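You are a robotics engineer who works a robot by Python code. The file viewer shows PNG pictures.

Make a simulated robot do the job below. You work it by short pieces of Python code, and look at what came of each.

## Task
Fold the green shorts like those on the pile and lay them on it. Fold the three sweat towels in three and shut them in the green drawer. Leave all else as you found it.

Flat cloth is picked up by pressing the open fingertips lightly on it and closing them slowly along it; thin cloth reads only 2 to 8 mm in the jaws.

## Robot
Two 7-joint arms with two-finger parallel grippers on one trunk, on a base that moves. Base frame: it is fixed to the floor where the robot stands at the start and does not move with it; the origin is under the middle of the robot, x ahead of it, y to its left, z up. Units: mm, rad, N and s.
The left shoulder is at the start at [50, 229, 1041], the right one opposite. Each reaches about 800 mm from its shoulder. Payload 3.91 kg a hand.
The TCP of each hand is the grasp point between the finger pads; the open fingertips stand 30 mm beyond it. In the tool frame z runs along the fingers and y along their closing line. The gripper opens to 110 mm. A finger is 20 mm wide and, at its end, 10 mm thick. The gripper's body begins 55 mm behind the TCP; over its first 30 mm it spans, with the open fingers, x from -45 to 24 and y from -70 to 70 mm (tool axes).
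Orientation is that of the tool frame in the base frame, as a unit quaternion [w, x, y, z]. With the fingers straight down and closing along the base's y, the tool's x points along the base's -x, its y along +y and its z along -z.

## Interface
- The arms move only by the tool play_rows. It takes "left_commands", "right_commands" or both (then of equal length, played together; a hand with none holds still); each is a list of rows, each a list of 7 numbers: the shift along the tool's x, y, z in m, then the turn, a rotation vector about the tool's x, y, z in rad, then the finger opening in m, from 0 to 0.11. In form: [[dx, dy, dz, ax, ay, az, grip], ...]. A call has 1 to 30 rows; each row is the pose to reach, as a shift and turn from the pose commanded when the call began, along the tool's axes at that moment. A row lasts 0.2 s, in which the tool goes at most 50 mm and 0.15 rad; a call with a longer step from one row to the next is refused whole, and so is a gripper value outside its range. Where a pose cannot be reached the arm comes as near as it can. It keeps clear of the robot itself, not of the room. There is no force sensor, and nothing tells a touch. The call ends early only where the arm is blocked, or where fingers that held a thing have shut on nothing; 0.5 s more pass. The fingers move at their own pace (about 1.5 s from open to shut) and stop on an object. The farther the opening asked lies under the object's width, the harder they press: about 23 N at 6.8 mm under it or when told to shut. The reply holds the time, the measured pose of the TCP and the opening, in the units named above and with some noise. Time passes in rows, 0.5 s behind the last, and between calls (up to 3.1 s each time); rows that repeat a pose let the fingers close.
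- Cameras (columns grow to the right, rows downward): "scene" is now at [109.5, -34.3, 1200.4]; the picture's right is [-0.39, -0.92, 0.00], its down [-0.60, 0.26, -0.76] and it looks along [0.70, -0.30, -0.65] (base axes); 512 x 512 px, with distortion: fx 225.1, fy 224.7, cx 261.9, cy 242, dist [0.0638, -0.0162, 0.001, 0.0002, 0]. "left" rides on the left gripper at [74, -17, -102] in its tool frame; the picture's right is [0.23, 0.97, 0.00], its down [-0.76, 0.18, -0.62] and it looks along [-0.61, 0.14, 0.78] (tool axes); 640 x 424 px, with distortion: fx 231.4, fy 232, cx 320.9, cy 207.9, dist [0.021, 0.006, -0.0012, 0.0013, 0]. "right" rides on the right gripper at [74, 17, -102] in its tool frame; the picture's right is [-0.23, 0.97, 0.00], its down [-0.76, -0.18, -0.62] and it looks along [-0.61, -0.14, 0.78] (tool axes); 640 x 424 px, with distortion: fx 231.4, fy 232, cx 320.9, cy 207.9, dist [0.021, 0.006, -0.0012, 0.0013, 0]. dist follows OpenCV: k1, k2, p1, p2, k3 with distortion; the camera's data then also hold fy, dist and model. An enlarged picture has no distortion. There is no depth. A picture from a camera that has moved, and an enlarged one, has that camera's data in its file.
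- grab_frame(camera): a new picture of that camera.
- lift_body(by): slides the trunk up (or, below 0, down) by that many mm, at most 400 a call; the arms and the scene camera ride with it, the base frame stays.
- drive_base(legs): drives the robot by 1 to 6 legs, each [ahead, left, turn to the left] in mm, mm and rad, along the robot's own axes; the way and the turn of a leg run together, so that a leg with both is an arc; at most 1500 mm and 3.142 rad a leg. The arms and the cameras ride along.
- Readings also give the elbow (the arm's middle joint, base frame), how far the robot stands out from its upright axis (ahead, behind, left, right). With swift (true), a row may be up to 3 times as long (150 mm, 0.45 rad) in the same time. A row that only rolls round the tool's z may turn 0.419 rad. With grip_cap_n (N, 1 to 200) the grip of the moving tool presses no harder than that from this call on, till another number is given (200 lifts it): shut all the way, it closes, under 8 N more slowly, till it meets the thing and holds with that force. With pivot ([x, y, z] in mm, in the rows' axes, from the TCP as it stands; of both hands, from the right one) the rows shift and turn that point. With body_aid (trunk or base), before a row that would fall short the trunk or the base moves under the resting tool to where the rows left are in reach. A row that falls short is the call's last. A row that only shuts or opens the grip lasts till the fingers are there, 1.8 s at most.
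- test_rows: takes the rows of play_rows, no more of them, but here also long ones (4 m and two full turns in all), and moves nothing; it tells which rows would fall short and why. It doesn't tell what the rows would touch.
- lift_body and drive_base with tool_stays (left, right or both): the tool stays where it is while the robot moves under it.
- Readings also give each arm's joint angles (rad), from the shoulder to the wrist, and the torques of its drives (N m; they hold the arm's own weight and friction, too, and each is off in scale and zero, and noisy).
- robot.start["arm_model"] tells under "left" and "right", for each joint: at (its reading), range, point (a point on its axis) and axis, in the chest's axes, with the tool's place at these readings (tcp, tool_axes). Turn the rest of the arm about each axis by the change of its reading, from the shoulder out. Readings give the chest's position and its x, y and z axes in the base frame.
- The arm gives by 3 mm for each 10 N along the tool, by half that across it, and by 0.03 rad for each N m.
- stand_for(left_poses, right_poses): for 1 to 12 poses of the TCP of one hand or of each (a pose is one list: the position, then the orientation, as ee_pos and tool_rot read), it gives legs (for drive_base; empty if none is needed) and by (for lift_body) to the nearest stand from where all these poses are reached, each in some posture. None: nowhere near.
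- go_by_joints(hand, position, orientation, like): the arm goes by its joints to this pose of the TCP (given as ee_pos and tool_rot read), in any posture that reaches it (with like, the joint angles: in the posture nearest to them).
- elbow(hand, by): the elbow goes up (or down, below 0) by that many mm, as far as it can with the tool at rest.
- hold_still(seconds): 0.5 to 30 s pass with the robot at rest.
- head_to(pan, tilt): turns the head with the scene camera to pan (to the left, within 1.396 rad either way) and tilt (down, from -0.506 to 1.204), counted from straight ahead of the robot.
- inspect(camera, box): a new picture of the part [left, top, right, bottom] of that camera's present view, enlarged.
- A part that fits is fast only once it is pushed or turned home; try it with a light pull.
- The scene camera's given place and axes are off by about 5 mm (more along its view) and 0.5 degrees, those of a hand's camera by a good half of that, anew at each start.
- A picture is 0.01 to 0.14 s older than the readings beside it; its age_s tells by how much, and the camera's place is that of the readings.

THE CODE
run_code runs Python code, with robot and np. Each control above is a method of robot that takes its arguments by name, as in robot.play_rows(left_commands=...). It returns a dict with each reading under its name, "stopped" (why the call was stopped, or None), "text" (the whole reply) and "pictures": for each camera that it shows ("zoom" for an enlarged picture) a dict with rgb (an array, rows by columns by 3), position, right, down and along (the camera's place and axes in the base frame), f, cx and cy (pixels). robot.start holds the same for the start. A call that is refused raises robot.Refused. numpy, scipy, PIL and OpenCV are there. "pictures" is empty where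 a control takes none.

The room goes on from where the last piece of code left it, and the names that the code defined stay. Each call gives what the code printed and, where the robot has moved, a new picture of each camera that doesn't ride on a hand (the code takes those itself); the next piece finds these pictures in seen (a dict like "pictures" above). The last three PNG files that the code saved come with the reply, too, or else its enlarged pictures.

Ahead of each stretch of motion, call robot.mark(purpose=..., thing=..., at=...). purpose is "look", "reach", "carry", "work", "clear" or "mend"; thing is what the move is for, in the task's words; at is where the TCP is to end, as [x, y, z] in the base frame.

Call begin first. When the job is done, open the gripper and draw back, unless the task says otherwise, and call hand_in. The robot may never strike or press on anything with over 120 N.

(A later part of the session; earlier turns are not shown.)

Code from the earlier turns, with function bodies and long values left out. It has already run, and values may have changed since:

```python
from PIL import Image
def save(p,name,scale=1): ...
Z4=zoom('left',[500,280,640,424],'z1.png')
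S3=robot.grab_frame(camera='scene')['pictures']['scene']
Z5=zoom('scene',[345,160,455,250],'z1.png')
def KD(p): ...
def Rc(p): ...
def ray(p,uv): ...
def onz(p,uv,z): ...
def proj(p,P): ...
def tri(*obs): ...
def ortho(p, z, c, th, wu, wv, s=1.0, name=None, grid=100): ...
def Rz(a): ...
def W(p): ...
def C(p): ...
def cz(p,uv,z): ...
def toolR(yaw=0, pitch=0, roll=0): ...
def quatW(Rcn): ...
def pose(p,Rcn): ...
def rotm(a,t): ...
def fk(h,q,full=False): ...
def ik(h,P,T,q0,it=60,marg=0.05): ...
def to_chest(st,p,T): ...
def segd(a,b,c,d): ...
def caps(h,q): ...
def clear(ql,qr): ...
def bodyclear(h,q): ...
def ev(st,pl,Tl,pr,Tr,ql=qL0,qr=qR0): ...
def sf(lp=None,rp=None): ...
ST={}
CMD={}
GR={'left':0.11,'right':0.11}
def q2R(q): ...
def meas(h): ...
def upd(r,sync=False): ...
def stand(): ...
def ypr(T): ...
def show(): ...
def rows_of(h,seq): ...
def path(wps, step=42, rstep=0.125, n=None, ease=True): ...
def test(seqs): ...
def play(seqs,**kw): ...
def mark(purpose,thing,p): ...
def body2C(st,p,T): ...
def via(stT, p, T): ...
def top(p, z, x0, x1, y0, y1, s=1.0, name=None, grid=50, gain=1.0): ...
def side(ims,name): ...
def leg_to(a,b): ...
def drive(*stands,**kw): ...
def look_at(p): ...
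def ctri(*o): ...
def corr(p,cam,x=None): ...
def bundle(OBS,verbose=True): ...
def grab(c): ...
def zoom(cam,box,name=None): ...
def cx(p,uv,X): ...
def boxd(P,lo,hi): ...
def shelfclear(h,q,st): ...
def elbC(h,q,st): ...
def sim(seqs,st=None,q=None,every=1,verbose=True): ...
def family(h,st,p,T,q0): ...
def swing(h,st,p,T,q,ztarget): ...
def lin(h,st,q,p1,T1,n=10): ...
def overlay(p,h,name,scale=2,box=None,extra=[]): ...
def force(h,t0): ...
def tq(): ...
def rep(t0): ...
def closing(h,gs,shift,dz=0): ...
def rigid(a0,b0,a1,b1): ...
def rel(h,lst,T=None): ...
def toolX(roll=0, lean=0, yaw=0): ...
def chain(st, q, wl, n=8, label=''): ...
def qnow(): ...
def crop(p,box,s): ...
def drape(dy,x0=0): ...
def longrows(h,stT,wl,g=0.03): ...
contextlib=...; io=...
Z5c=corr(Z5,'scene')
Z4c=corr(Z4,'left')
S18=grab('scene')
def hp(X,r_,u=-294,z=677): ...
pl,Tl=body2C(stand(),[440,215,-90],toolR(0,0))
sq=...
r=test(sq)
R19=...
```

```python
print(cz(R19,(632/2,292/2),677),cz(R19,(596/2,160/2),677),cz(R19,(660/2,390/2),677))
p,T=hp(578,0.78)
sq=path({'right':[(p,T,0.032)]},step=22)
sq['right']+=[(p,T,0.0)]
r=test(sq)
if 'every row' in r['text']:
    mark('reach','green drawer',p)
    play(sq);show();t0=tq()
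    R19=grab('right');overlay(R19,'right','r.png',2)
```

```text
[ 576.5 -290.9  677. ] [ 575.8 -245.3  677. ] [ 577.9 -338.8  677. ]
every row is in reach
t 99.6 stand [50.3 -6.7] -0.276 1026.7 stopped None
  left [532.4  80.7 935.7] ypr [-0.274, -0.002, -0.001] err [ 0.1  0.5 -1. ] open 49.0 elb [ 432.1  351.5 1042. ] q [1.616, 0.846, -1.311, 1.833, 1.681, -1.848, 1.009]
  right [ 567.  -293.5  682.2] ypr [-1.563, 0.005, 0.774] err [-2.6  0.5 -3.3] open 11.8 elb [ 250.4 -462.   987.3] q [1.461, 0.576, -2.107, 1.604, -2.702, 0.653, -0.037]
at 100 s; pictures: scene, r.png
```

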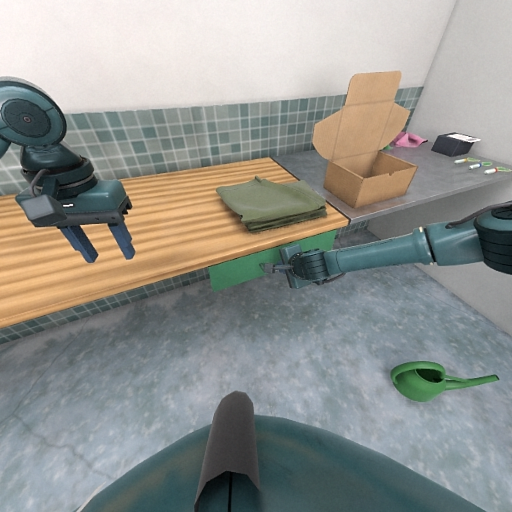

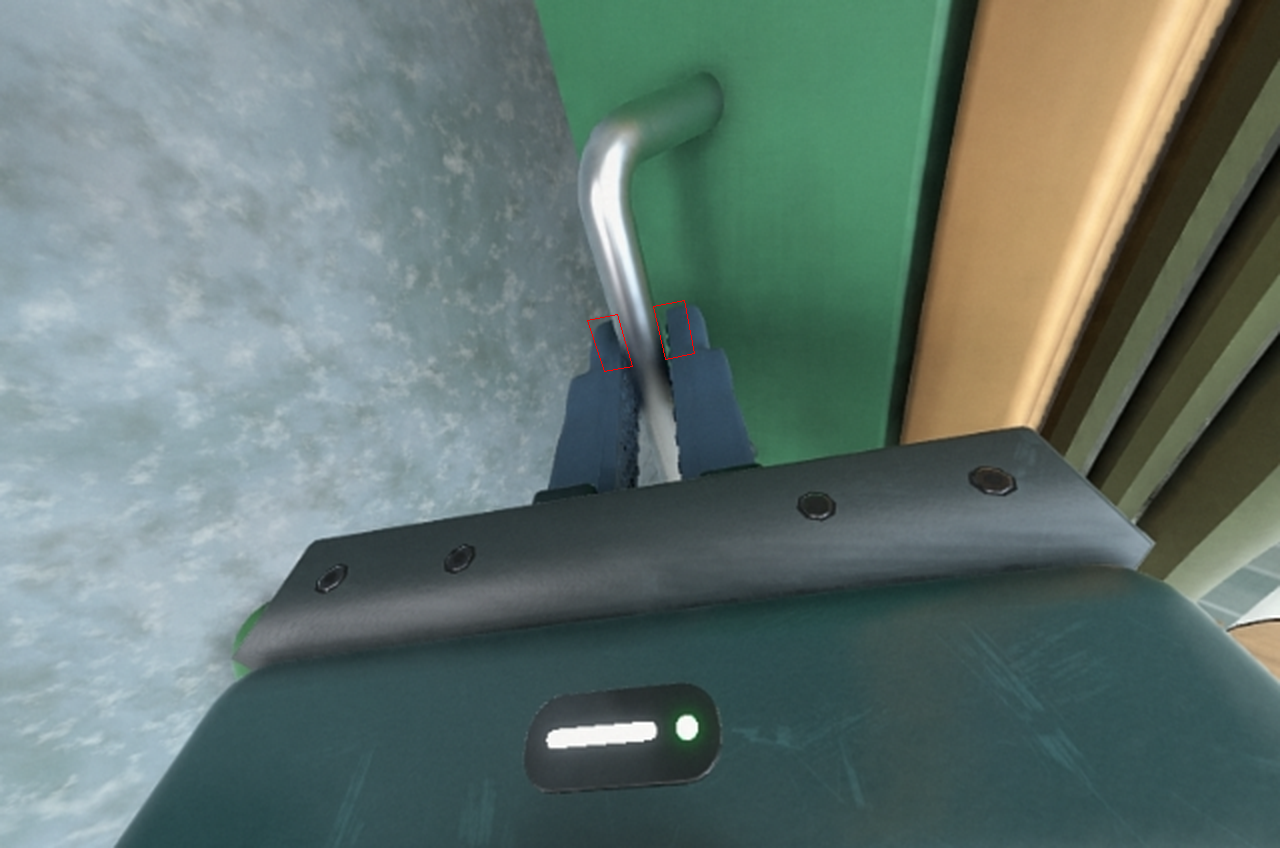

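```python
def hpg(X,r_,g=0.0): return hp(X,r_,z=673.5)+(g,)
sq=path({'right':[hpg(545,0.76),hpg(470,0.55),hpg(375,0.33)]},step=24)
r=test(sq)
if 'every row' in r['text']:
    mark('work','green drawer',sq['right'][-1][0])
    play(sq);show();rep(t0)
    S19=grab('scene');save(S19,'s.png',2)
    R19=grab('right');overlay(R19,'right','r.png',2)
```

```text
every row is in reach
t 102.0 stand [50.6 -6.4] -0.276 1027.7 stopped None
  left [532.7  80.9 935.3] ypr [-0.274, -0.002, -0.001] err [ 0.4  0.7 -1.4] open 49.0 elb [ 430.7  353.  1048. ] q [1.646, 0.852, -1.353, 1.834, 1.695, -1.824, 1.007]
  right [ 377.6 -295.   689.2] ypr [-1.559, 0.009, 0.355] err [ 6.5 -1.   4.3] open 11.8 elb [ 175.2 -518.3 1014. ] q [1.56, 0.883, -2.166, 2.159, -2.334, 0.956, -0.279]
left cmd [532.3  80.2 936.7] err [ 0.4  0.7 -1.4] ypr [-0.274, -0.002, -0.001] F [ 0.  -0.2  0.2] open 49.0 [11.51, 0.21, 6.26, -0.7, 0.02, -0.13, -0.05]
right cmd [ 371.1 -294.   684.9] err [ 6.5 -1.   4.3] ypr [-1.559, 0.009, 0.355] F [21.2 -4.6 30.4] open 11.8 [4.35, 0.53, -0.86, 3.82, 2.96, 0.11, 0.28]
at 102 s; pictures: scene, s.png, r.png
```

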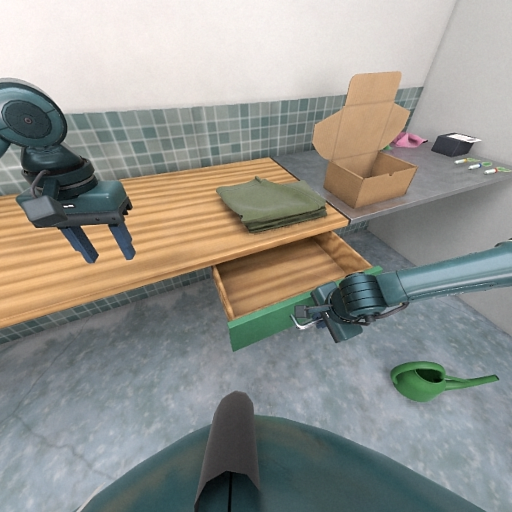

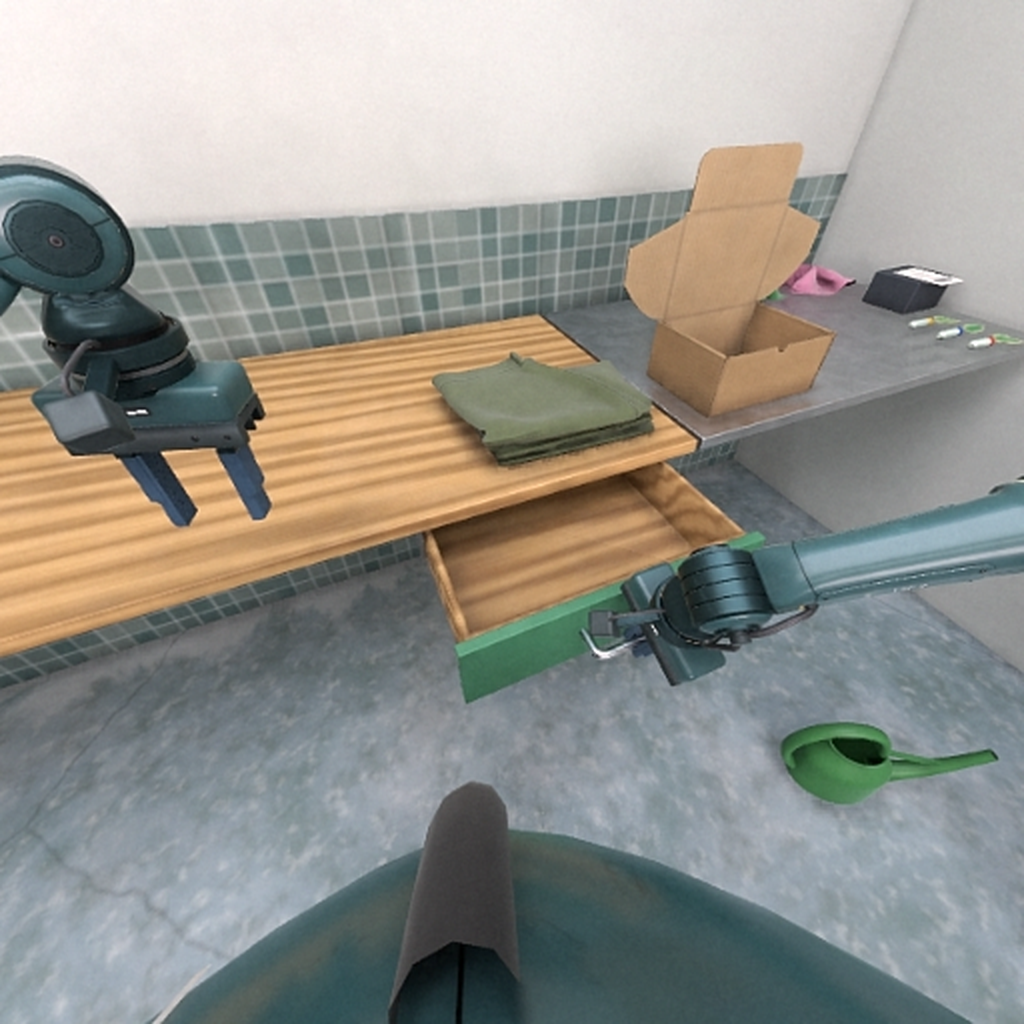

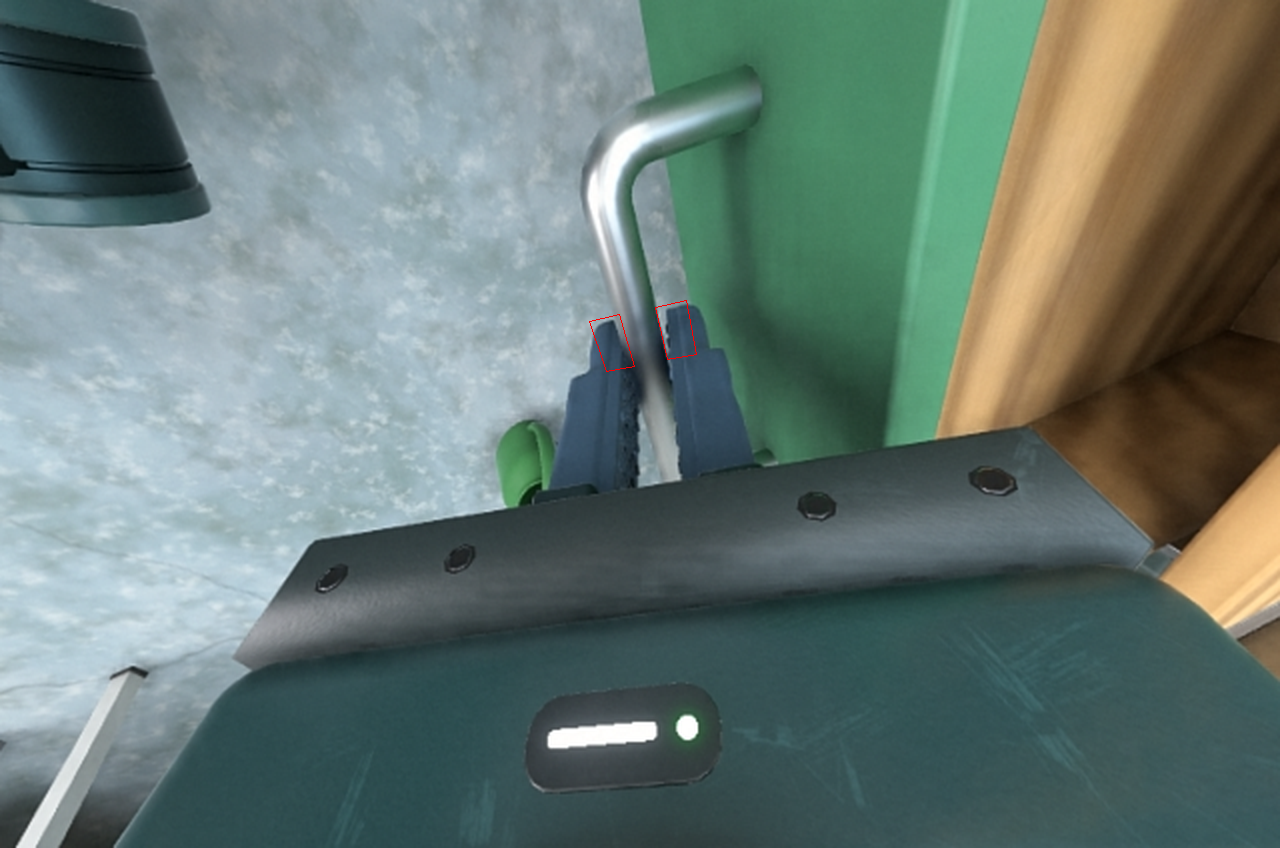

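```python
zd=zoom('scene',[200,220,400,360],'z1.png');zr=zoom('right',[470,0,640,320],'z2.png')
print('floor corner',[cz(R19,(1232/2,330/2),zz) for zz in(630,640)])
print('front top',cz(S19,(456/2,645/2),728),cz(S19,(764/2,535/2),728),'side top',cz(S19,(425/2,533/2),722),cz(S19,(664/2,462/2),722))
```

```text
floor corner [array([ 829.7, -487.4,  630. ]), array([ 800.9, -471.1,  640. ])]
front top [435.9 -79.1 728. ] [ 431.  -514.7  728. ] side top [621.7 -87.8 722. ] [ 625.9 -497.   722. ]
at 102 s; pictures: z1.png, z2.png
```

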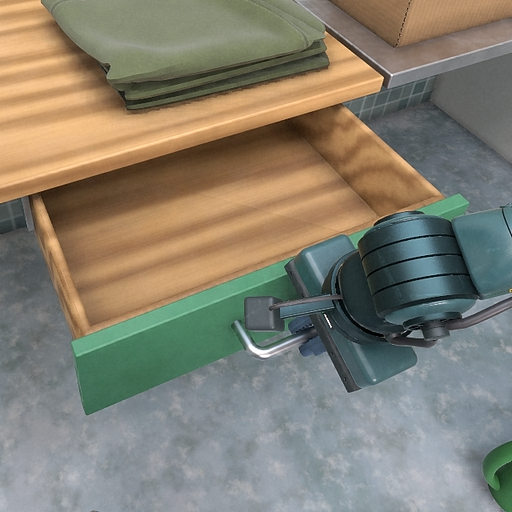

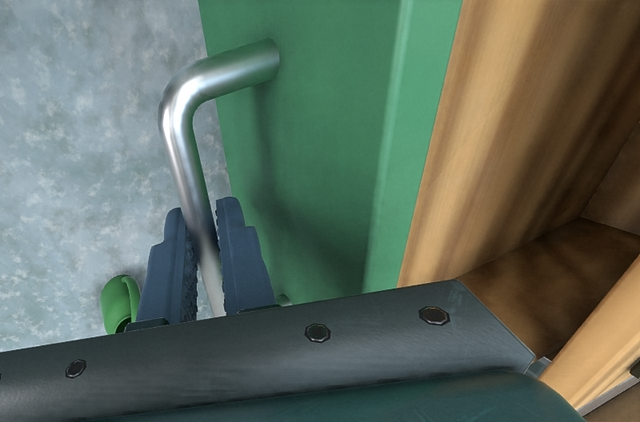

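```python
def hpg(X,r_,g=0.0): return hp(X,r_,z=677.5,u=-295)+(g,)
sq=path({'right':[hpg(362,0.33),hpg(296,0.25)]},step=20)
r=test(sq)
if 'every row' in r['text']:
    mark('work','green drawer',sq['right'][-1][0])
    play(sq);show();rep(t0)
    S19=grab('scene');save(S19,'s.png',2)
```

```text
every row is in reach
t 103.6 stand [50.6 -6.5] -0.276 1025.5 stopped None
  left [532.8  80.7 935.5] ypr [-0.274, -0.002, -0.001] err [ 0.5  0.4 -1.2] open 49.0 elb [ 430.7  351.8 1047.1] q [1.651, 0.85, -1.351, 1.833, 1.698, -1.827, 1.007]
  right [ 298.9 -295.6  690.7] ypr [-1.557, 0.011, 0.266] err [ 5.9 -0.6  1.6] open 11.8 elb [ 126.4 -536.7 1003. ] q [1.506, 1.049, -2.168, 2.37, -2.377, 1.075, -0.29]
left cmd [532.3  80.2 936.7] err [ 0.5  0.4 -1.2] ypr [-0.274, -0.002, -0.001] F [0.9 0.3 0.8] open 49.0 [11.4, -0.07, 5.94, -0.23, -0.04, -0.02, -0.08]
right cmd [ 293.  -295.   689.1] err [ 5.9 -0.6  1.6] ypr [-1.557, 0.011, 0.266] F [24.7 -6.7 28.4] open 11.8 [4.99, 0.52, 0.23, 3.67, 2.43, 0.66, 0.21]
at 104 s; pictures: scene, s.png
```

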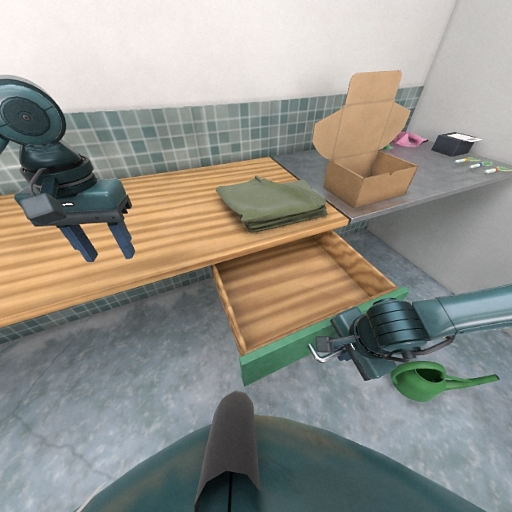

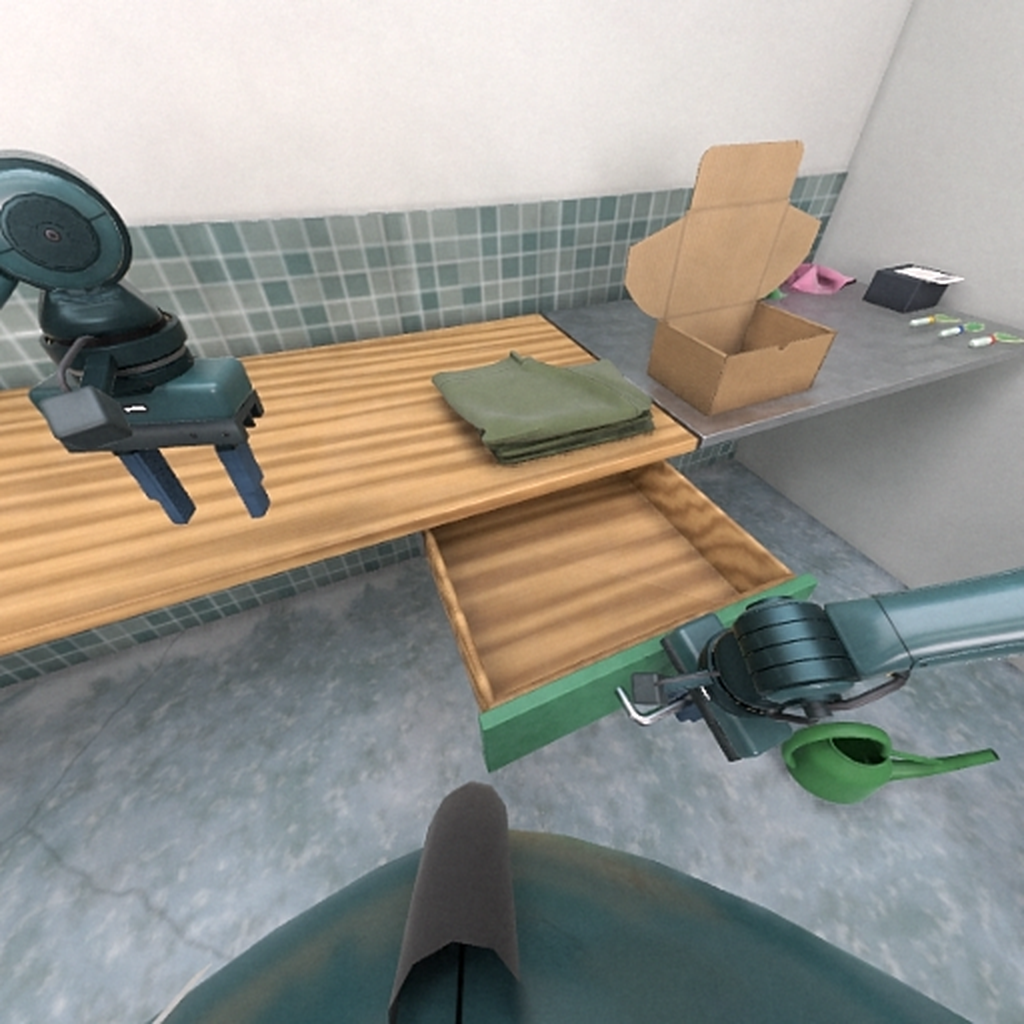

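```python
p0=meas('right')[0]
pr,Tr=body2C(stand(),[440,-200,-90],toolX(0))
rel_=[(p0,toolX(0.26),0.026)]
CMDs=dict(CMD);GRs=dict(GR)
CMD['right']=(p0,toolX(0.26));GR['right']=0.026
sq=path({'right':[(p0+[-8,0,45],toolX(0.24),0.026),(p0+[25,-5,110],toolX(0.15,0,-0.1),0.035),(pr,Tr,0.05)]})
CMD.update(CMDs);GR.update(GRs)
sq['right']=rel_+rel_+sq['right']
r=test(sq)
if 'every row' in r['text']:
    mark('clear','green drawer',pr)
    play(sq);show();print(ST['stands out'])
```

```text
every row is in reach
t 106.1 stand [50.6 -6.6] -0.276 1026.3 stopped None
  left [532.5  80.7 936.1] ypr [-0.274, -0.003, 0.001] err [ 0.2  0.4 -0.6] open 49.0 elb [ 431.   351.7 1045.9] q [1.637, 0.848, -1.335, 1.833, 1.691, -1.836, 1.007]
  right [ 418.8 -318.6  936.1] ypr [-1.844, 0.002, -0.005] err [-0.6  0.3  0.6] open 50.6 elb [ 181.4 -500.2 1114.7] q [1.988, 0.808, -1.787, 1.826, -1.267, 1.592, -0.583]
[500.0, 300.0, 520.0, 500.0]
at 106 s; pictures: scene
```

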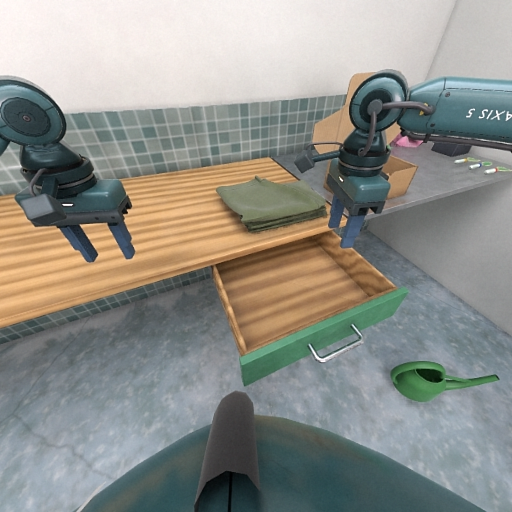

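```python
mark('reach','sweat towels',[670,1530,936])
drive((150,850,-0.1),(215,1720,0.0));show()
look_at([750,1950,760])
S20=grab('scene');save(S20,'s.png',2)
top(S20,762,520,1250,1450,2650,1.1,'o1.png')
```

```text
t 121.6 stand [ 184.3 1715.9] 0.03 1026.4 stopped None
  left [ 617.3 1944.1  936.1] ypr [0.031, -0.002, -0.0] err [0. 0. 0.] open 49.0 elb [ 440.  2172.4 1045.9] q [1.637, 0.848, -1.335, 1.833, 1.691, -1.836, 1.009]
  right [ 630.2 1529.5  935.3] ypr [-1.54, 0.002, -0.004] err [0. 0. 0.] open 50.6 elb [ 457.6 1284.9 1114.9] q [1.988, 0.808, -1.787, 1.827, -1.271, 1.59, -0.581]
at 123 s; pictures: scene, s.png, o1.png
```

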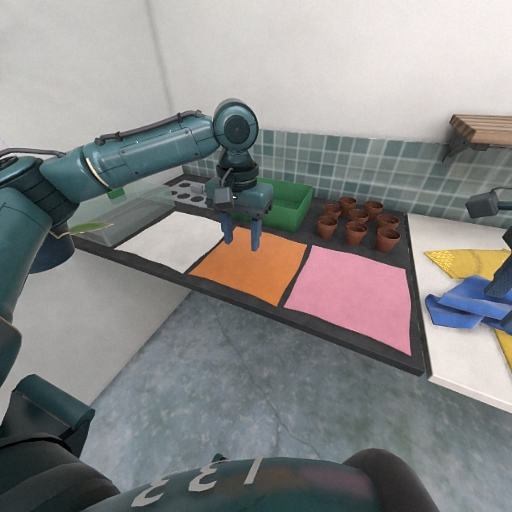

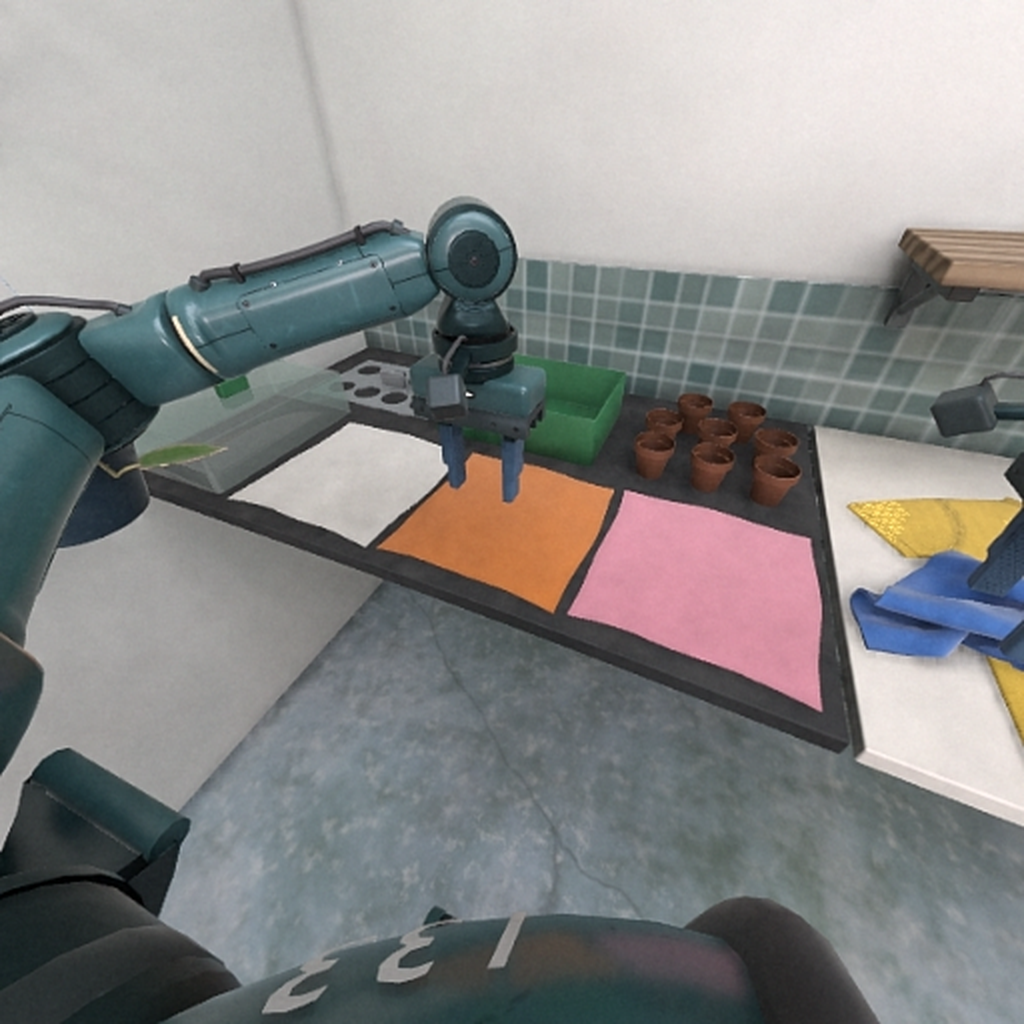

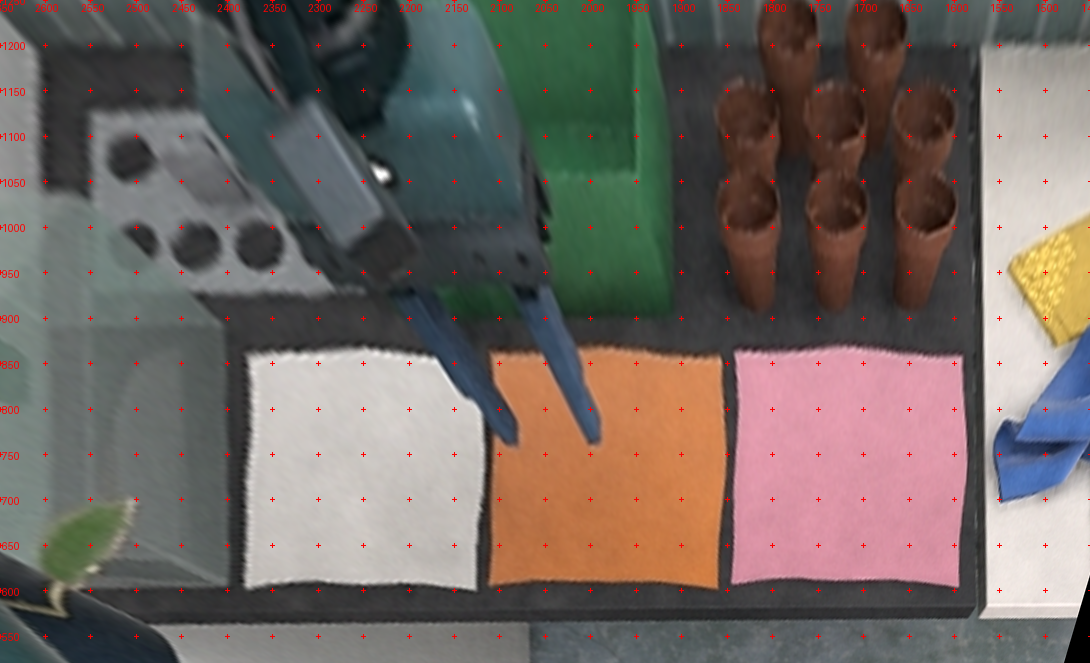

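```python
za=zoom('scene',[0,150,200,350],'z1.png');zb=zoom('scene',[180,150,440,380],'z2.png')
S3c=corr(S3,'scene')
crop(S3c,(260,105,410,215),7).save('z3.png')
L20=grab('left');R20=grab('right')
```

```text
at 123 s; pictures: z1.png, z2.png, z3.png
```

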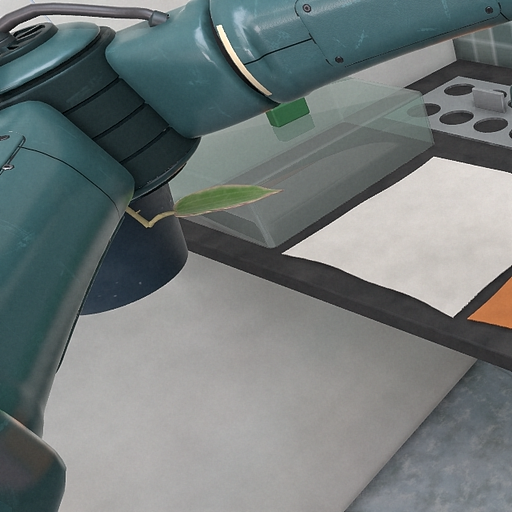

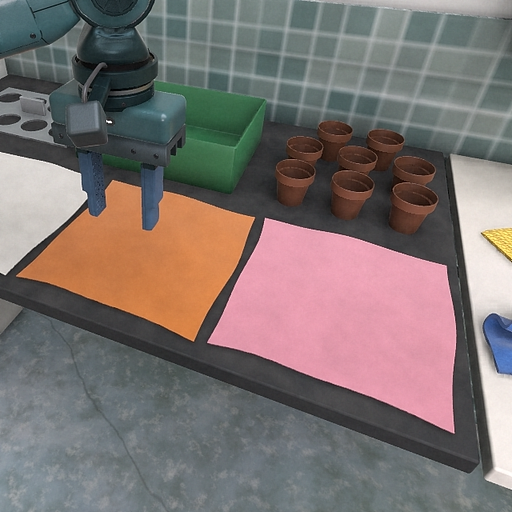

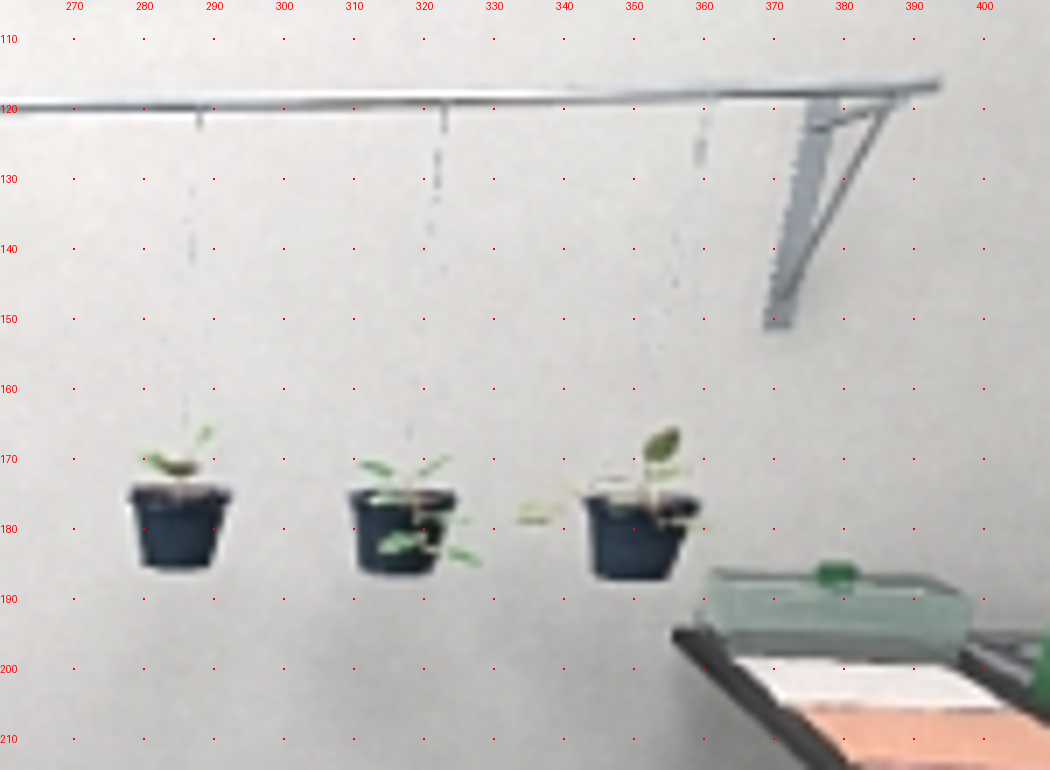

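```python
def cy(p,uv,Y):
    o,d=ray(p,uv);o=C(o);d=C(d);return o+d*(Y-o[1])/d[1]
print('pot bottom',ctri((S3c,(350,186.5)),(za,(130,275))),'leaf tip',ctri((Z5c,(89,137)),(za,(281,190))))
pb=ctri((S3c,(350,186.5)),(za,(130,275)))[0]
for uv in[(343,176),(359,176),(354,166),(334,178),(310,175),(324,175),(328,185),(278,174),(292,174),(360,118)]:print(uv,cy(S3c,uv,pb[1]))
print('lid',cz(za,(273,248),760),cz(za,(433,153),760),'lid top',ctri((za,(420,92)),(Z5c,(256,183))),'knob',ctri((za,(288,105)),(Z5c,(165,163))))
print('bin bottom',cz(zb,(232,192),760),'bin top',cx(zb,(237,145),900),cx(zb,(267,98),1110))
print('pots',[cz(zb,uv,760) for uv in[(288,206),(343,220),(405,234)]],cx(zb,(296,168),935))
for n,cs in dict(pink=[(207,342),(454,432),(447,266),(265,218)],orange=[(16,275),(196,341),(254,216),(113,180)]).items():print(n,[cz(zb,uv,762) for uv in cs])
print('white',[cz(za,uv,762) for uv in[(282,252),(453,317),(433,157)]])
print('edge',cz(zb,(470,463),760),cz(zb,(0,289),760))
side([Image.fromarray(L20['rgb']),Image.fromarray(R20['rgb'])],'l.png')
top(L20,762,520,900,1600,2400,0.8,'o1.png')
```

```text
pot bottom (array([ 439.7, 2275.7,  891.1]), [2.6, 2.6]) leaf tip (array([ 511. , 2156.3,  960.1]), [0.5, 0.5])
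(343, 176) [ 365.  2275.7  980. ]
(359, 176) [ 496.8 2275.7  981.3]
(354, 166) [ 442.5 2275.7 1063.3]
(334, 178) [ 291.4 2275.7  962.1]
(310, 175) [  80.2 2275.7  985.3]
(324, 175) [ 202.5 2275.7  986.8]
(328, 185) [ 247.3 2275.7  900.3]
(278, 174) [-210.3 2275.7  989.6]
(292, 174) [ -81.7 2275.7  991.7]
(360, 118) [ 427.  2275.7 1420.9]
lid [ 607.5 2399.9  760. ] [ 868. 2385.  760.] lid top (array([ 881.2, 2393.2,  851.2]), [0.6, 0.6]) knob (array([ 740.4, 2477.7,  872.3]), [1.0, 1.0])
bin bottom [ 910.9 1908.9  760. ] bin top [ 900.  1906.4  854.4] [1110.  1910.5  847.9]
pots [array([ 909.2, 1815.4,  760. ]), array([ 907. , 1730.8,  760. ]), array([ 909.2, 1643.2,  760. ])] [ 935.  1817.3  816. ]
pink [array([ 608., 1845.,  762.]), array([ 606. , 1595.5,  762. ]), array([ 856.1, 1590.6,  762. ]), array([ 860.8, 1841. ,  762. ])]
orange [array([ 606.2, 2111.6,  762. ]), array([ 604.2, 1856.9,  762. ]), array([ 858.9, 1857.7,  762. ]), array([ 860. , 2106.7,  762. ])]
white [array([ 605. , 2380.5,  762. ]), array([ 600.8, 2125.6,  762. ]), array([ 855.7, 2373.7,  762. ])]
edge [ 581.5 1583.1  760. ] [ 579.  2115.8  760. ]
at 123 s; pictures: l.png, o1.png
```

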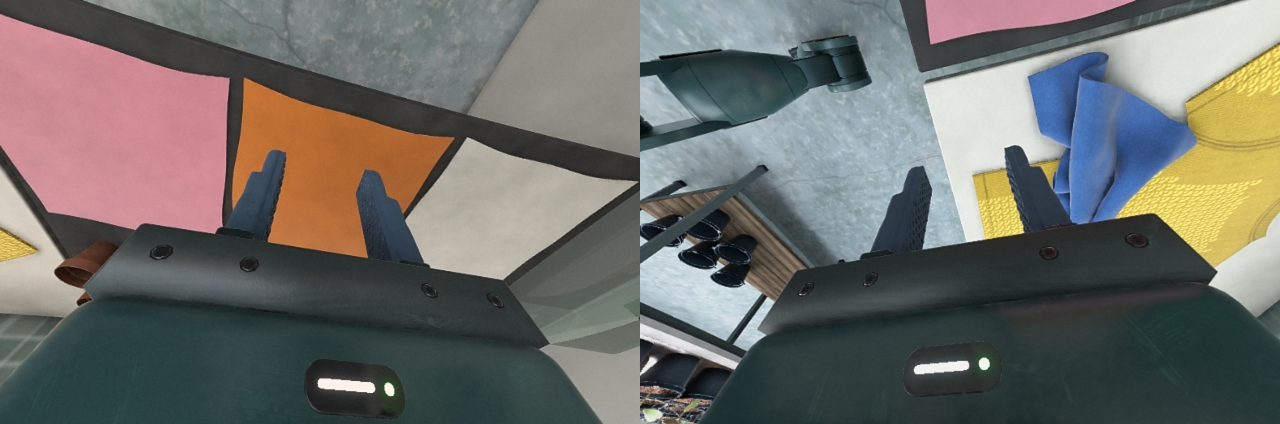

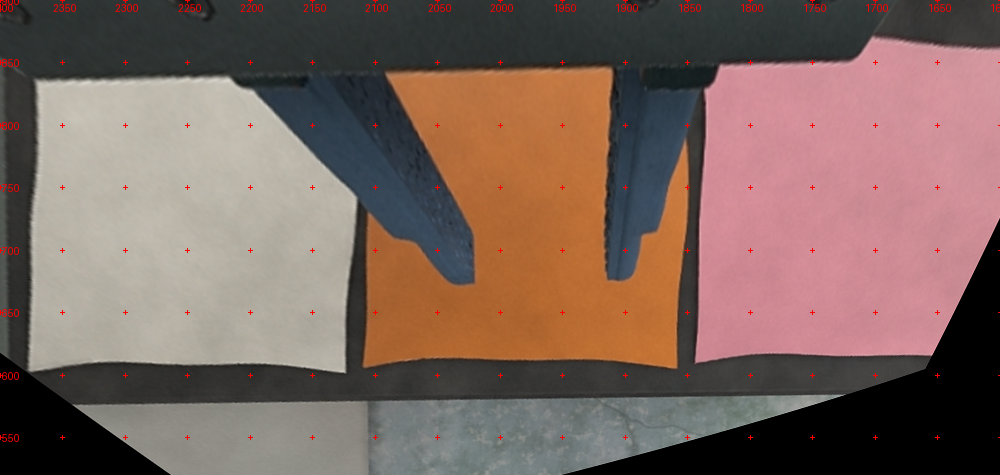

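```python
def obst(P):
    d=[]
    for cxp in (431,141):
        r=np.hypot(P[:,0]-cxp,P[:,1]-2276)
        rad=np.interp(P[:,2],[880,985,1075,1085,1420],[70,95,95,52,5])
        dz=np.maximum(880-P[:,2],0);d.append(np.hypot(np.maximum(r-rad,0),dz))
    a=np.array([450,2240,980.]);b=np.array([511,2156,960.]);t=np.clip((P-a)@(b-a)/((b-a)@(b-a)),0,1)
    d.append(np.linalg.norm(P-a-t[:,None]*(b-a),axis=1)-15)
    return np.min(d,0)
def plantclear(h,q,st):
    out=[]
    for a,b,r in caps(h,q):
        s=np.linspace(0,1,20)[:,None];P=(a+s*(b-a))@Rz(st[2]).T+[st[0],st[1],st[3]];out.append(obst(P).min()-r)
    return min(out)
print('now',plantclear('left',qnow()['left'],stand()))
def chain2(st,q,wl,n=6,verbose=False):
    q=dict(q);res=[]
    for w in wl:
        buf=io.StringIO()
        with contextlib.redirect_stdout(buf): L={h:lin(h,st,q[h],*w[h],n) for h in w}
        for h in L:q[h]=L[h][-1]
        LL=L.get('left',[q['left']]*n);LR=L.get('right',[q['right']]*n)
        res.append(('S' if buf.getvalue() else '')+f"p{min(plantclear('left',x,st) for x in LL):.0f}/a{min(clear(a,b) for a,b in zip(LL,LR)):.0f}/b{min(min(bodyclear('left',a),bodyclear('right',b)) for a,b in zip(LL,LR)):.0f}")
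        if verbose:print(res[-1],*[f"{h[0]} {np.round(q[h],2).tolist()} {elbC(h,q[h],st)}" for h in q])
    return q,res
def both(X,uc,z=792,hw=92,roll=0): return {'left':([X,uc+hw,z],toolX(roll)),'right':([X,uc-hw,z],toolX(roll))}
for st_ in [(330,1610,0.18,1100),(330,1570,0.18,1100),(340,1560,0.3,1100),(320,1600,0.1,1060),(350,1600,0.1,1140)]:
  for up in (0,110):
    q=qnow()
    q,_=chain2(st_,q,[both(700,1718,850)])
    if up: q['left']=swing('left',st_,[700,1810,850],toolX(),q['left'],elbC('left',q['left'],st_)[2]+up)[-1]
    q,res=chain2(st_,q,[both(845,1718),both(615,1718),both(740,1718),{'left':([730,1890,792],toolX()),'right':([730,1640,900],toolX())},both(835,1818),both(605,1818),both(730,1818),{'left':([730,2160,792],toolX())}])
    print(st_,up,res)
```

```text
now -51.42081674629513
(330, 1610, 0.18, 1100) 0 ['p62/a24/b166', 'p15/a24/b59', 'p20/a24/b80', 'p24/a35/b171', 'p29/a24/b189', 'p-18/a24/b77', 'p-13/a24/b96', 'p-14/a66/b192']
(330, 1610, 0.18, 1100) 110 ['p160/a24/b166', 'p134/a24/b59', 'p138/a24/b80', 'p121/a35/b171', 'p122/a24/b189', 'p49/a24/b77', 'p59/a24/b96', 'p29/a66/b192']
(330, 1570, 0.18, 1100) 0 ['p71/a24/b170', 'p38/a24/b65', 'p40/a24/b85', 'p46/a35/b176', 'p49/a24/b193', 'p18/a24/b99', 'p19/a24/b116', 'p16/a66/b194']
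(330, 1570, 0.18, 1100) 110 ['p166/a24/b170', 'p135/a24/b65', 'p140/a24/b85', 'p129/a35/b176', 'p132/a24/b193', 'p70/a24/b99', 'p77/a24/b116', 'p50/a66/b194']
(340, 1560, 0.3, 1100) 0 ['p80/a24/b162', 'p51/a24/b58', 'p52/a24/b78', 'p57/a35/b169', 'p61/a24/b189', 'p34/a24/b96', 'p34/a24/b113', 'p22/a66/b201']
(340, 1560, 0.3, 1100) 110 ['p168/a24/b162', 'p141/a24/b58', 'p144/a24/b78', 'p133/a35/b169', 'p135/a24/b189', 'p86/a24/b96', 'p92/a24/b113', 'p51/a66/b201']
(320, 1600, 0.1, 1060) 0 ['p49/a24/b174', 'p2/a24/b67', 'p7/a24/b88', 'p7/a35/b180', 'p12/a24/b192', 'p-13/a24/b89', 'p-10/a24/b107', 'p-10/a66/b193']
(320, 1600, 0.1, 1060) 110 ['p137/a24/b174', 'p106/a24/b67', 'p110/a24/b88', 'p94/a35/b180', 'p97/a24/b192', 'p36/a24/b89', 'p44/a24/b107', 'p5/a66/b193']
(350, 1600, 0.1, 1140) 0 ['p82/a24/b147', 'p38/a24/b40', 'p43/a24/b60', 'p51/a35/b152', 'p56/a24/b173', 'p29/a24/b65', 'p31/a24/b83', 'p11/a66/b177']
(350, 1600, 0.1, 1140) 110 ['p195/a24/b147', 'p164/a24/b40', 'p171/a24/b60', 'p152/a35/b152', 'p160/a24/b173', 'p60/a24/b65', 'p72/a24/b83', 'p56/a66/b177']
at 123 s; pictures: none, as the robot has not moved
```

```python
mark('reach','sweat towels',[723,1868,1020])
drive((195,1610,0.03),(332,1572,0.2));upd(robot.lift_body(by=85),True);show()
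S21=grab('scene');save(S21,'s.png',2)
print(plantclear('left',qnow()['left'],stand()))
uv=proj(S21,[W([440,2276,891]),W([511,2156,960]),W([431,2276,985])]);print(uv)
```

```text
t 127.3 stand [ 329.9 1572.3] 0.2 1111.4 stopped None
  left [ 718.  1871.  1020.2] ypr [0.202, -0.002, -0.0] err [0. 0. 0.] open 49.0 elb [ 503.5 2065.4 1130.1] q [1.634, 0.848, -1.333, 1.834, 1.689, -1.836, 1.009]
  right [ 800.7 1464.2 1019.6] ypr [-1.369, 0.002, -0.004] err [0. 0. 0.] open 50.6 elb [ 673.  1192.9 1198.9] q [1.984, 0.81, -1.785, 1.829, -1.272, 1.59, -0.581]
117.17183550886523
[[ 23.1 281.5]
 [ 70.7 260.1]
 [-13.7 250.9]]
at 127 s; pictures: scene, s.png
```

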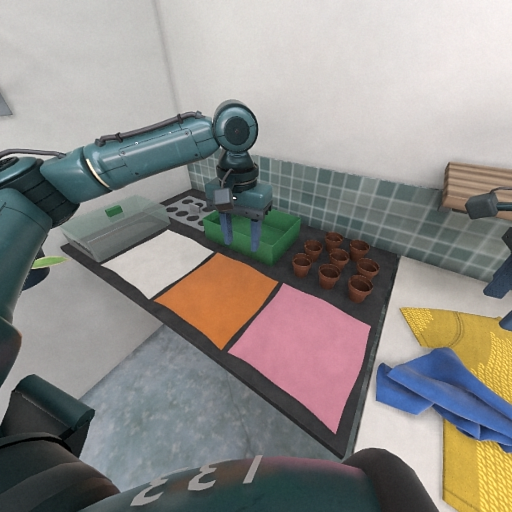

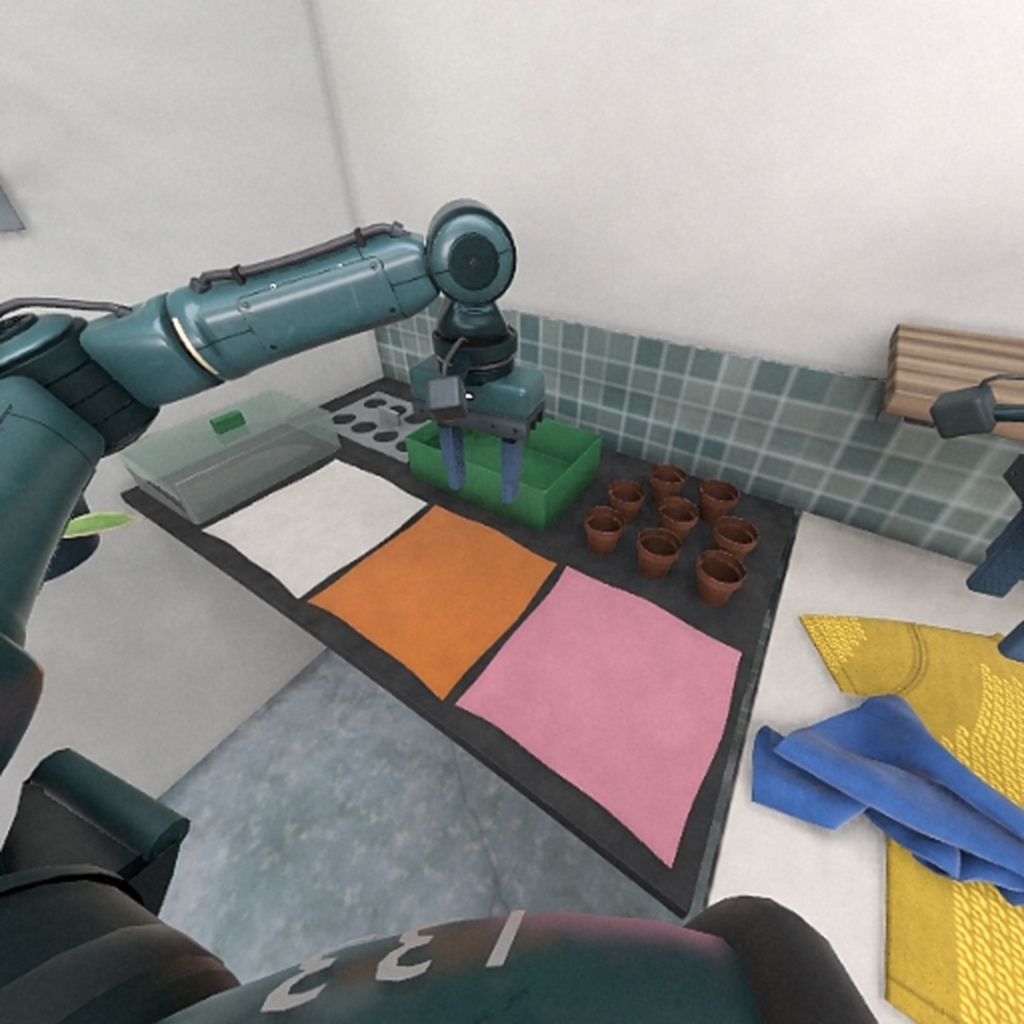

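```python
zb=zoom('scene',[140,220,400,460]);top(zb,762,560,940,1540,2150,0.7,'o1.png',grid=25)
mark('reach','sweat towels',[846,1620,822])
upd(robot.elbow(hand='left',by=90))
sq=path({'left':[([800,1830,900],toolX(0,0,0.45),0.042),([846,1815,826],toolX(),0.042)],'right':[([830,1590,900],toolX(0,0,0.05),0.042),([846,1620,822],toolX(),0.042)]},rstep=0.14)
sim(sq,every=4);r=test(sq)
if 'every row' in r['text']:
    play(sq);show()
    L22=grab('left');R22=grab('right')
    side([Image.fromarray(L22['rgb']),Image.fromarray(R22['rgb'])],'l.png')
    side([top(L22,762,780,930,1740,1890,0.35,grid=25),top(R22,762,780,930,1550,1700,0.35,grid=25)],'o2.png')
```

```text
0 {'left': 0, 'right': 0} arms 212 shelf 367 body 243 254 elbL [ 485.2 2054.9 1220.6] elbR [ 676.9 1200.4 1200. ]
4 {'left': 0, 'right': 0} arms 157 shelf 359 body 276 253 elbL [ 514.7 2041.8 1202.9] elbR [ 703.1 1247.6 1192.5]
8 {'left': 0, 'right': 0} arms 109 shelf 334 body 291 263 elbL [ 550.8 2019.5 1173.6] elbR [ 722.9 1294.4 1168.2]
12 {'left': 0, 'right': 0} arms 51 shelf 298 body 288 264 elbL [ 589.4 1981.3 1128.8] elbR [ 734.  1342.3 1126.7]
14 {'left': 0, 'right': 0} arms 35 shelf 289 body 281 260 elbL [ 601.5 1963.1 1109.4] elbR [ 734.7 1357.8 1108.6]
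every row is in reach
t 132.0 stand [ 329.7 1572.3] 0.2 1110.4 stopped None
  left [ 846.2 1814.8  826.3] ypr [-1.573, -0.003, -0.0] err [ 0.2 -0.2  0.3] open 42.9 elb [ 601.4 1963.4 1108.1] q [1.587, 0.387, -1.922, 1.229, 1.702, -1.253, -0.956]
  right [ 846.1 1620.5  822.5] ypr [-1.567, 0.002, 0.006] err [0.1 0.5 0.5] open 41.4 elb [ 735.  1358.1 1107. ] q [1.583, 0.262, -1.915, 1.325, -1.478, 1.243, -0.328]
at 132 s; pictures: scene, o1.png, l.png, o2.png
```

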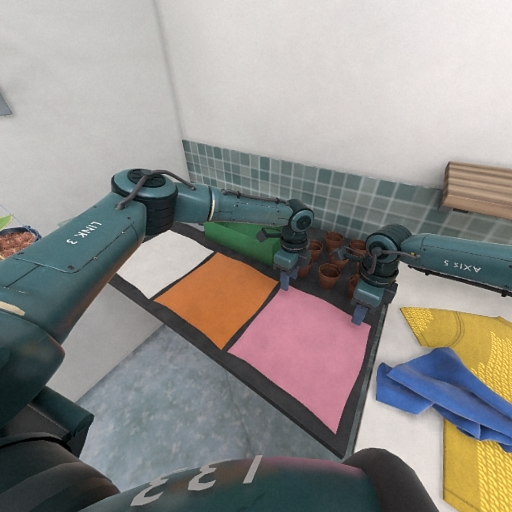

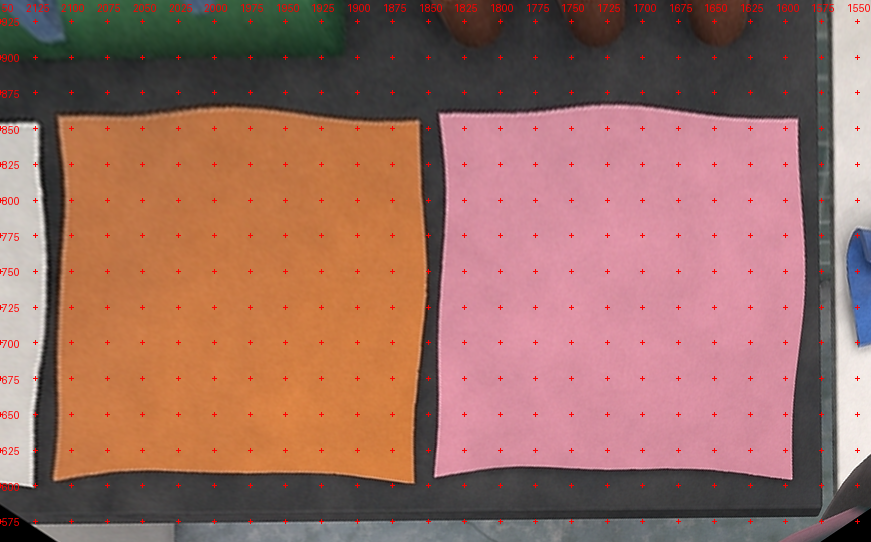

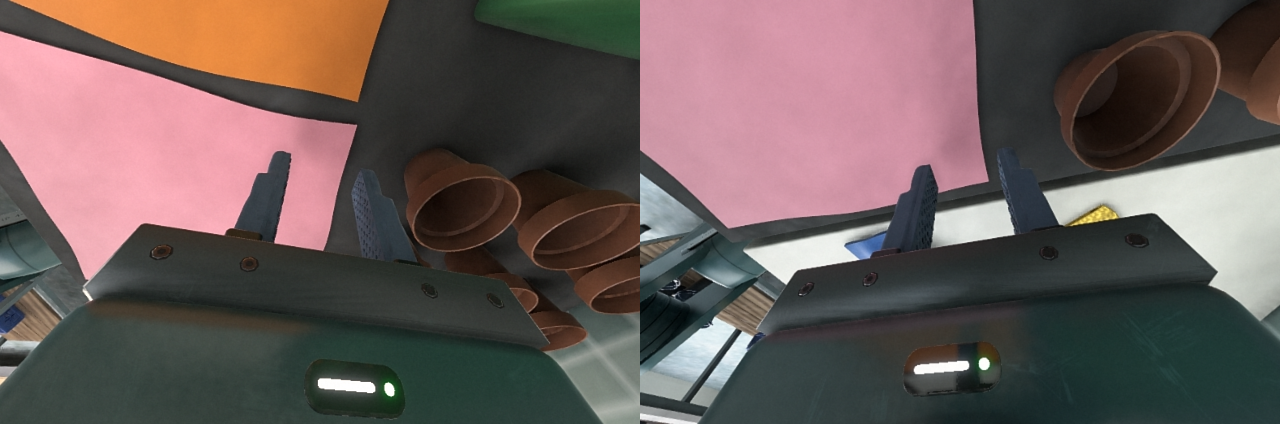

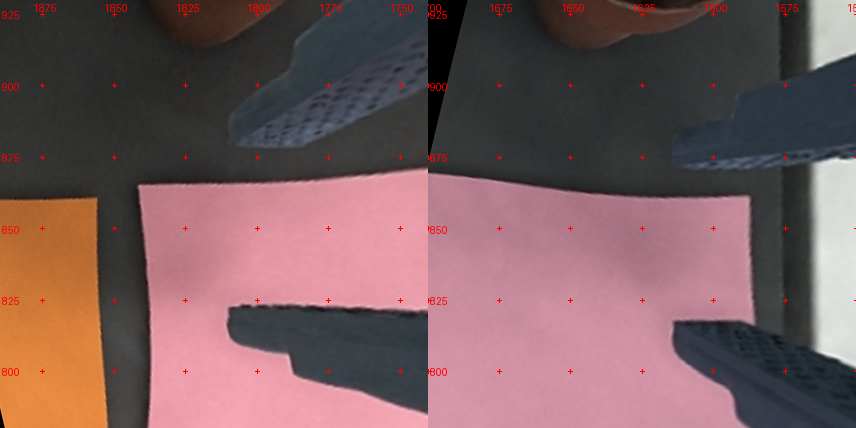

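```python
t0=tq();TX=toolX()
mark('reach','sweat towels',[845.5,1618,787])
sq=path({'left':[([849.5,1815,790],TX,0.036)],'right':[([845.5,1618,786.5],TX,0.036)]},step=14)
play(sq);rep(t0)
L8=grab('left');R8=grab('right')
overlay(L8,'left','l.png',3,(200,60,460,260));overlay(R8,'right','r.png',3,(200,60,460,260))
```

```text
left cmd [ 849.5 1815.   790. ] err [0.  0.2 1.6] ypr [-1.573, -0.003, 0.002] F [-1.5  0.7  5.1] open 36.8 [14.11, 0.41, 5.15, -0.46, -0.05, 0.07, -0.05]
right cmd [ 845.5 1618.   786.5] err [0.1 0.8 0.8] ypr [-1.567, 0.002, 0.006] F [ 0.4 -0.9  1.5] open 35.5 [20.43, -0.58, 8.06, -0.25, 0.0, -0.09, 0.06]
at 133 s; pictures: scene, l.png, r.png
```

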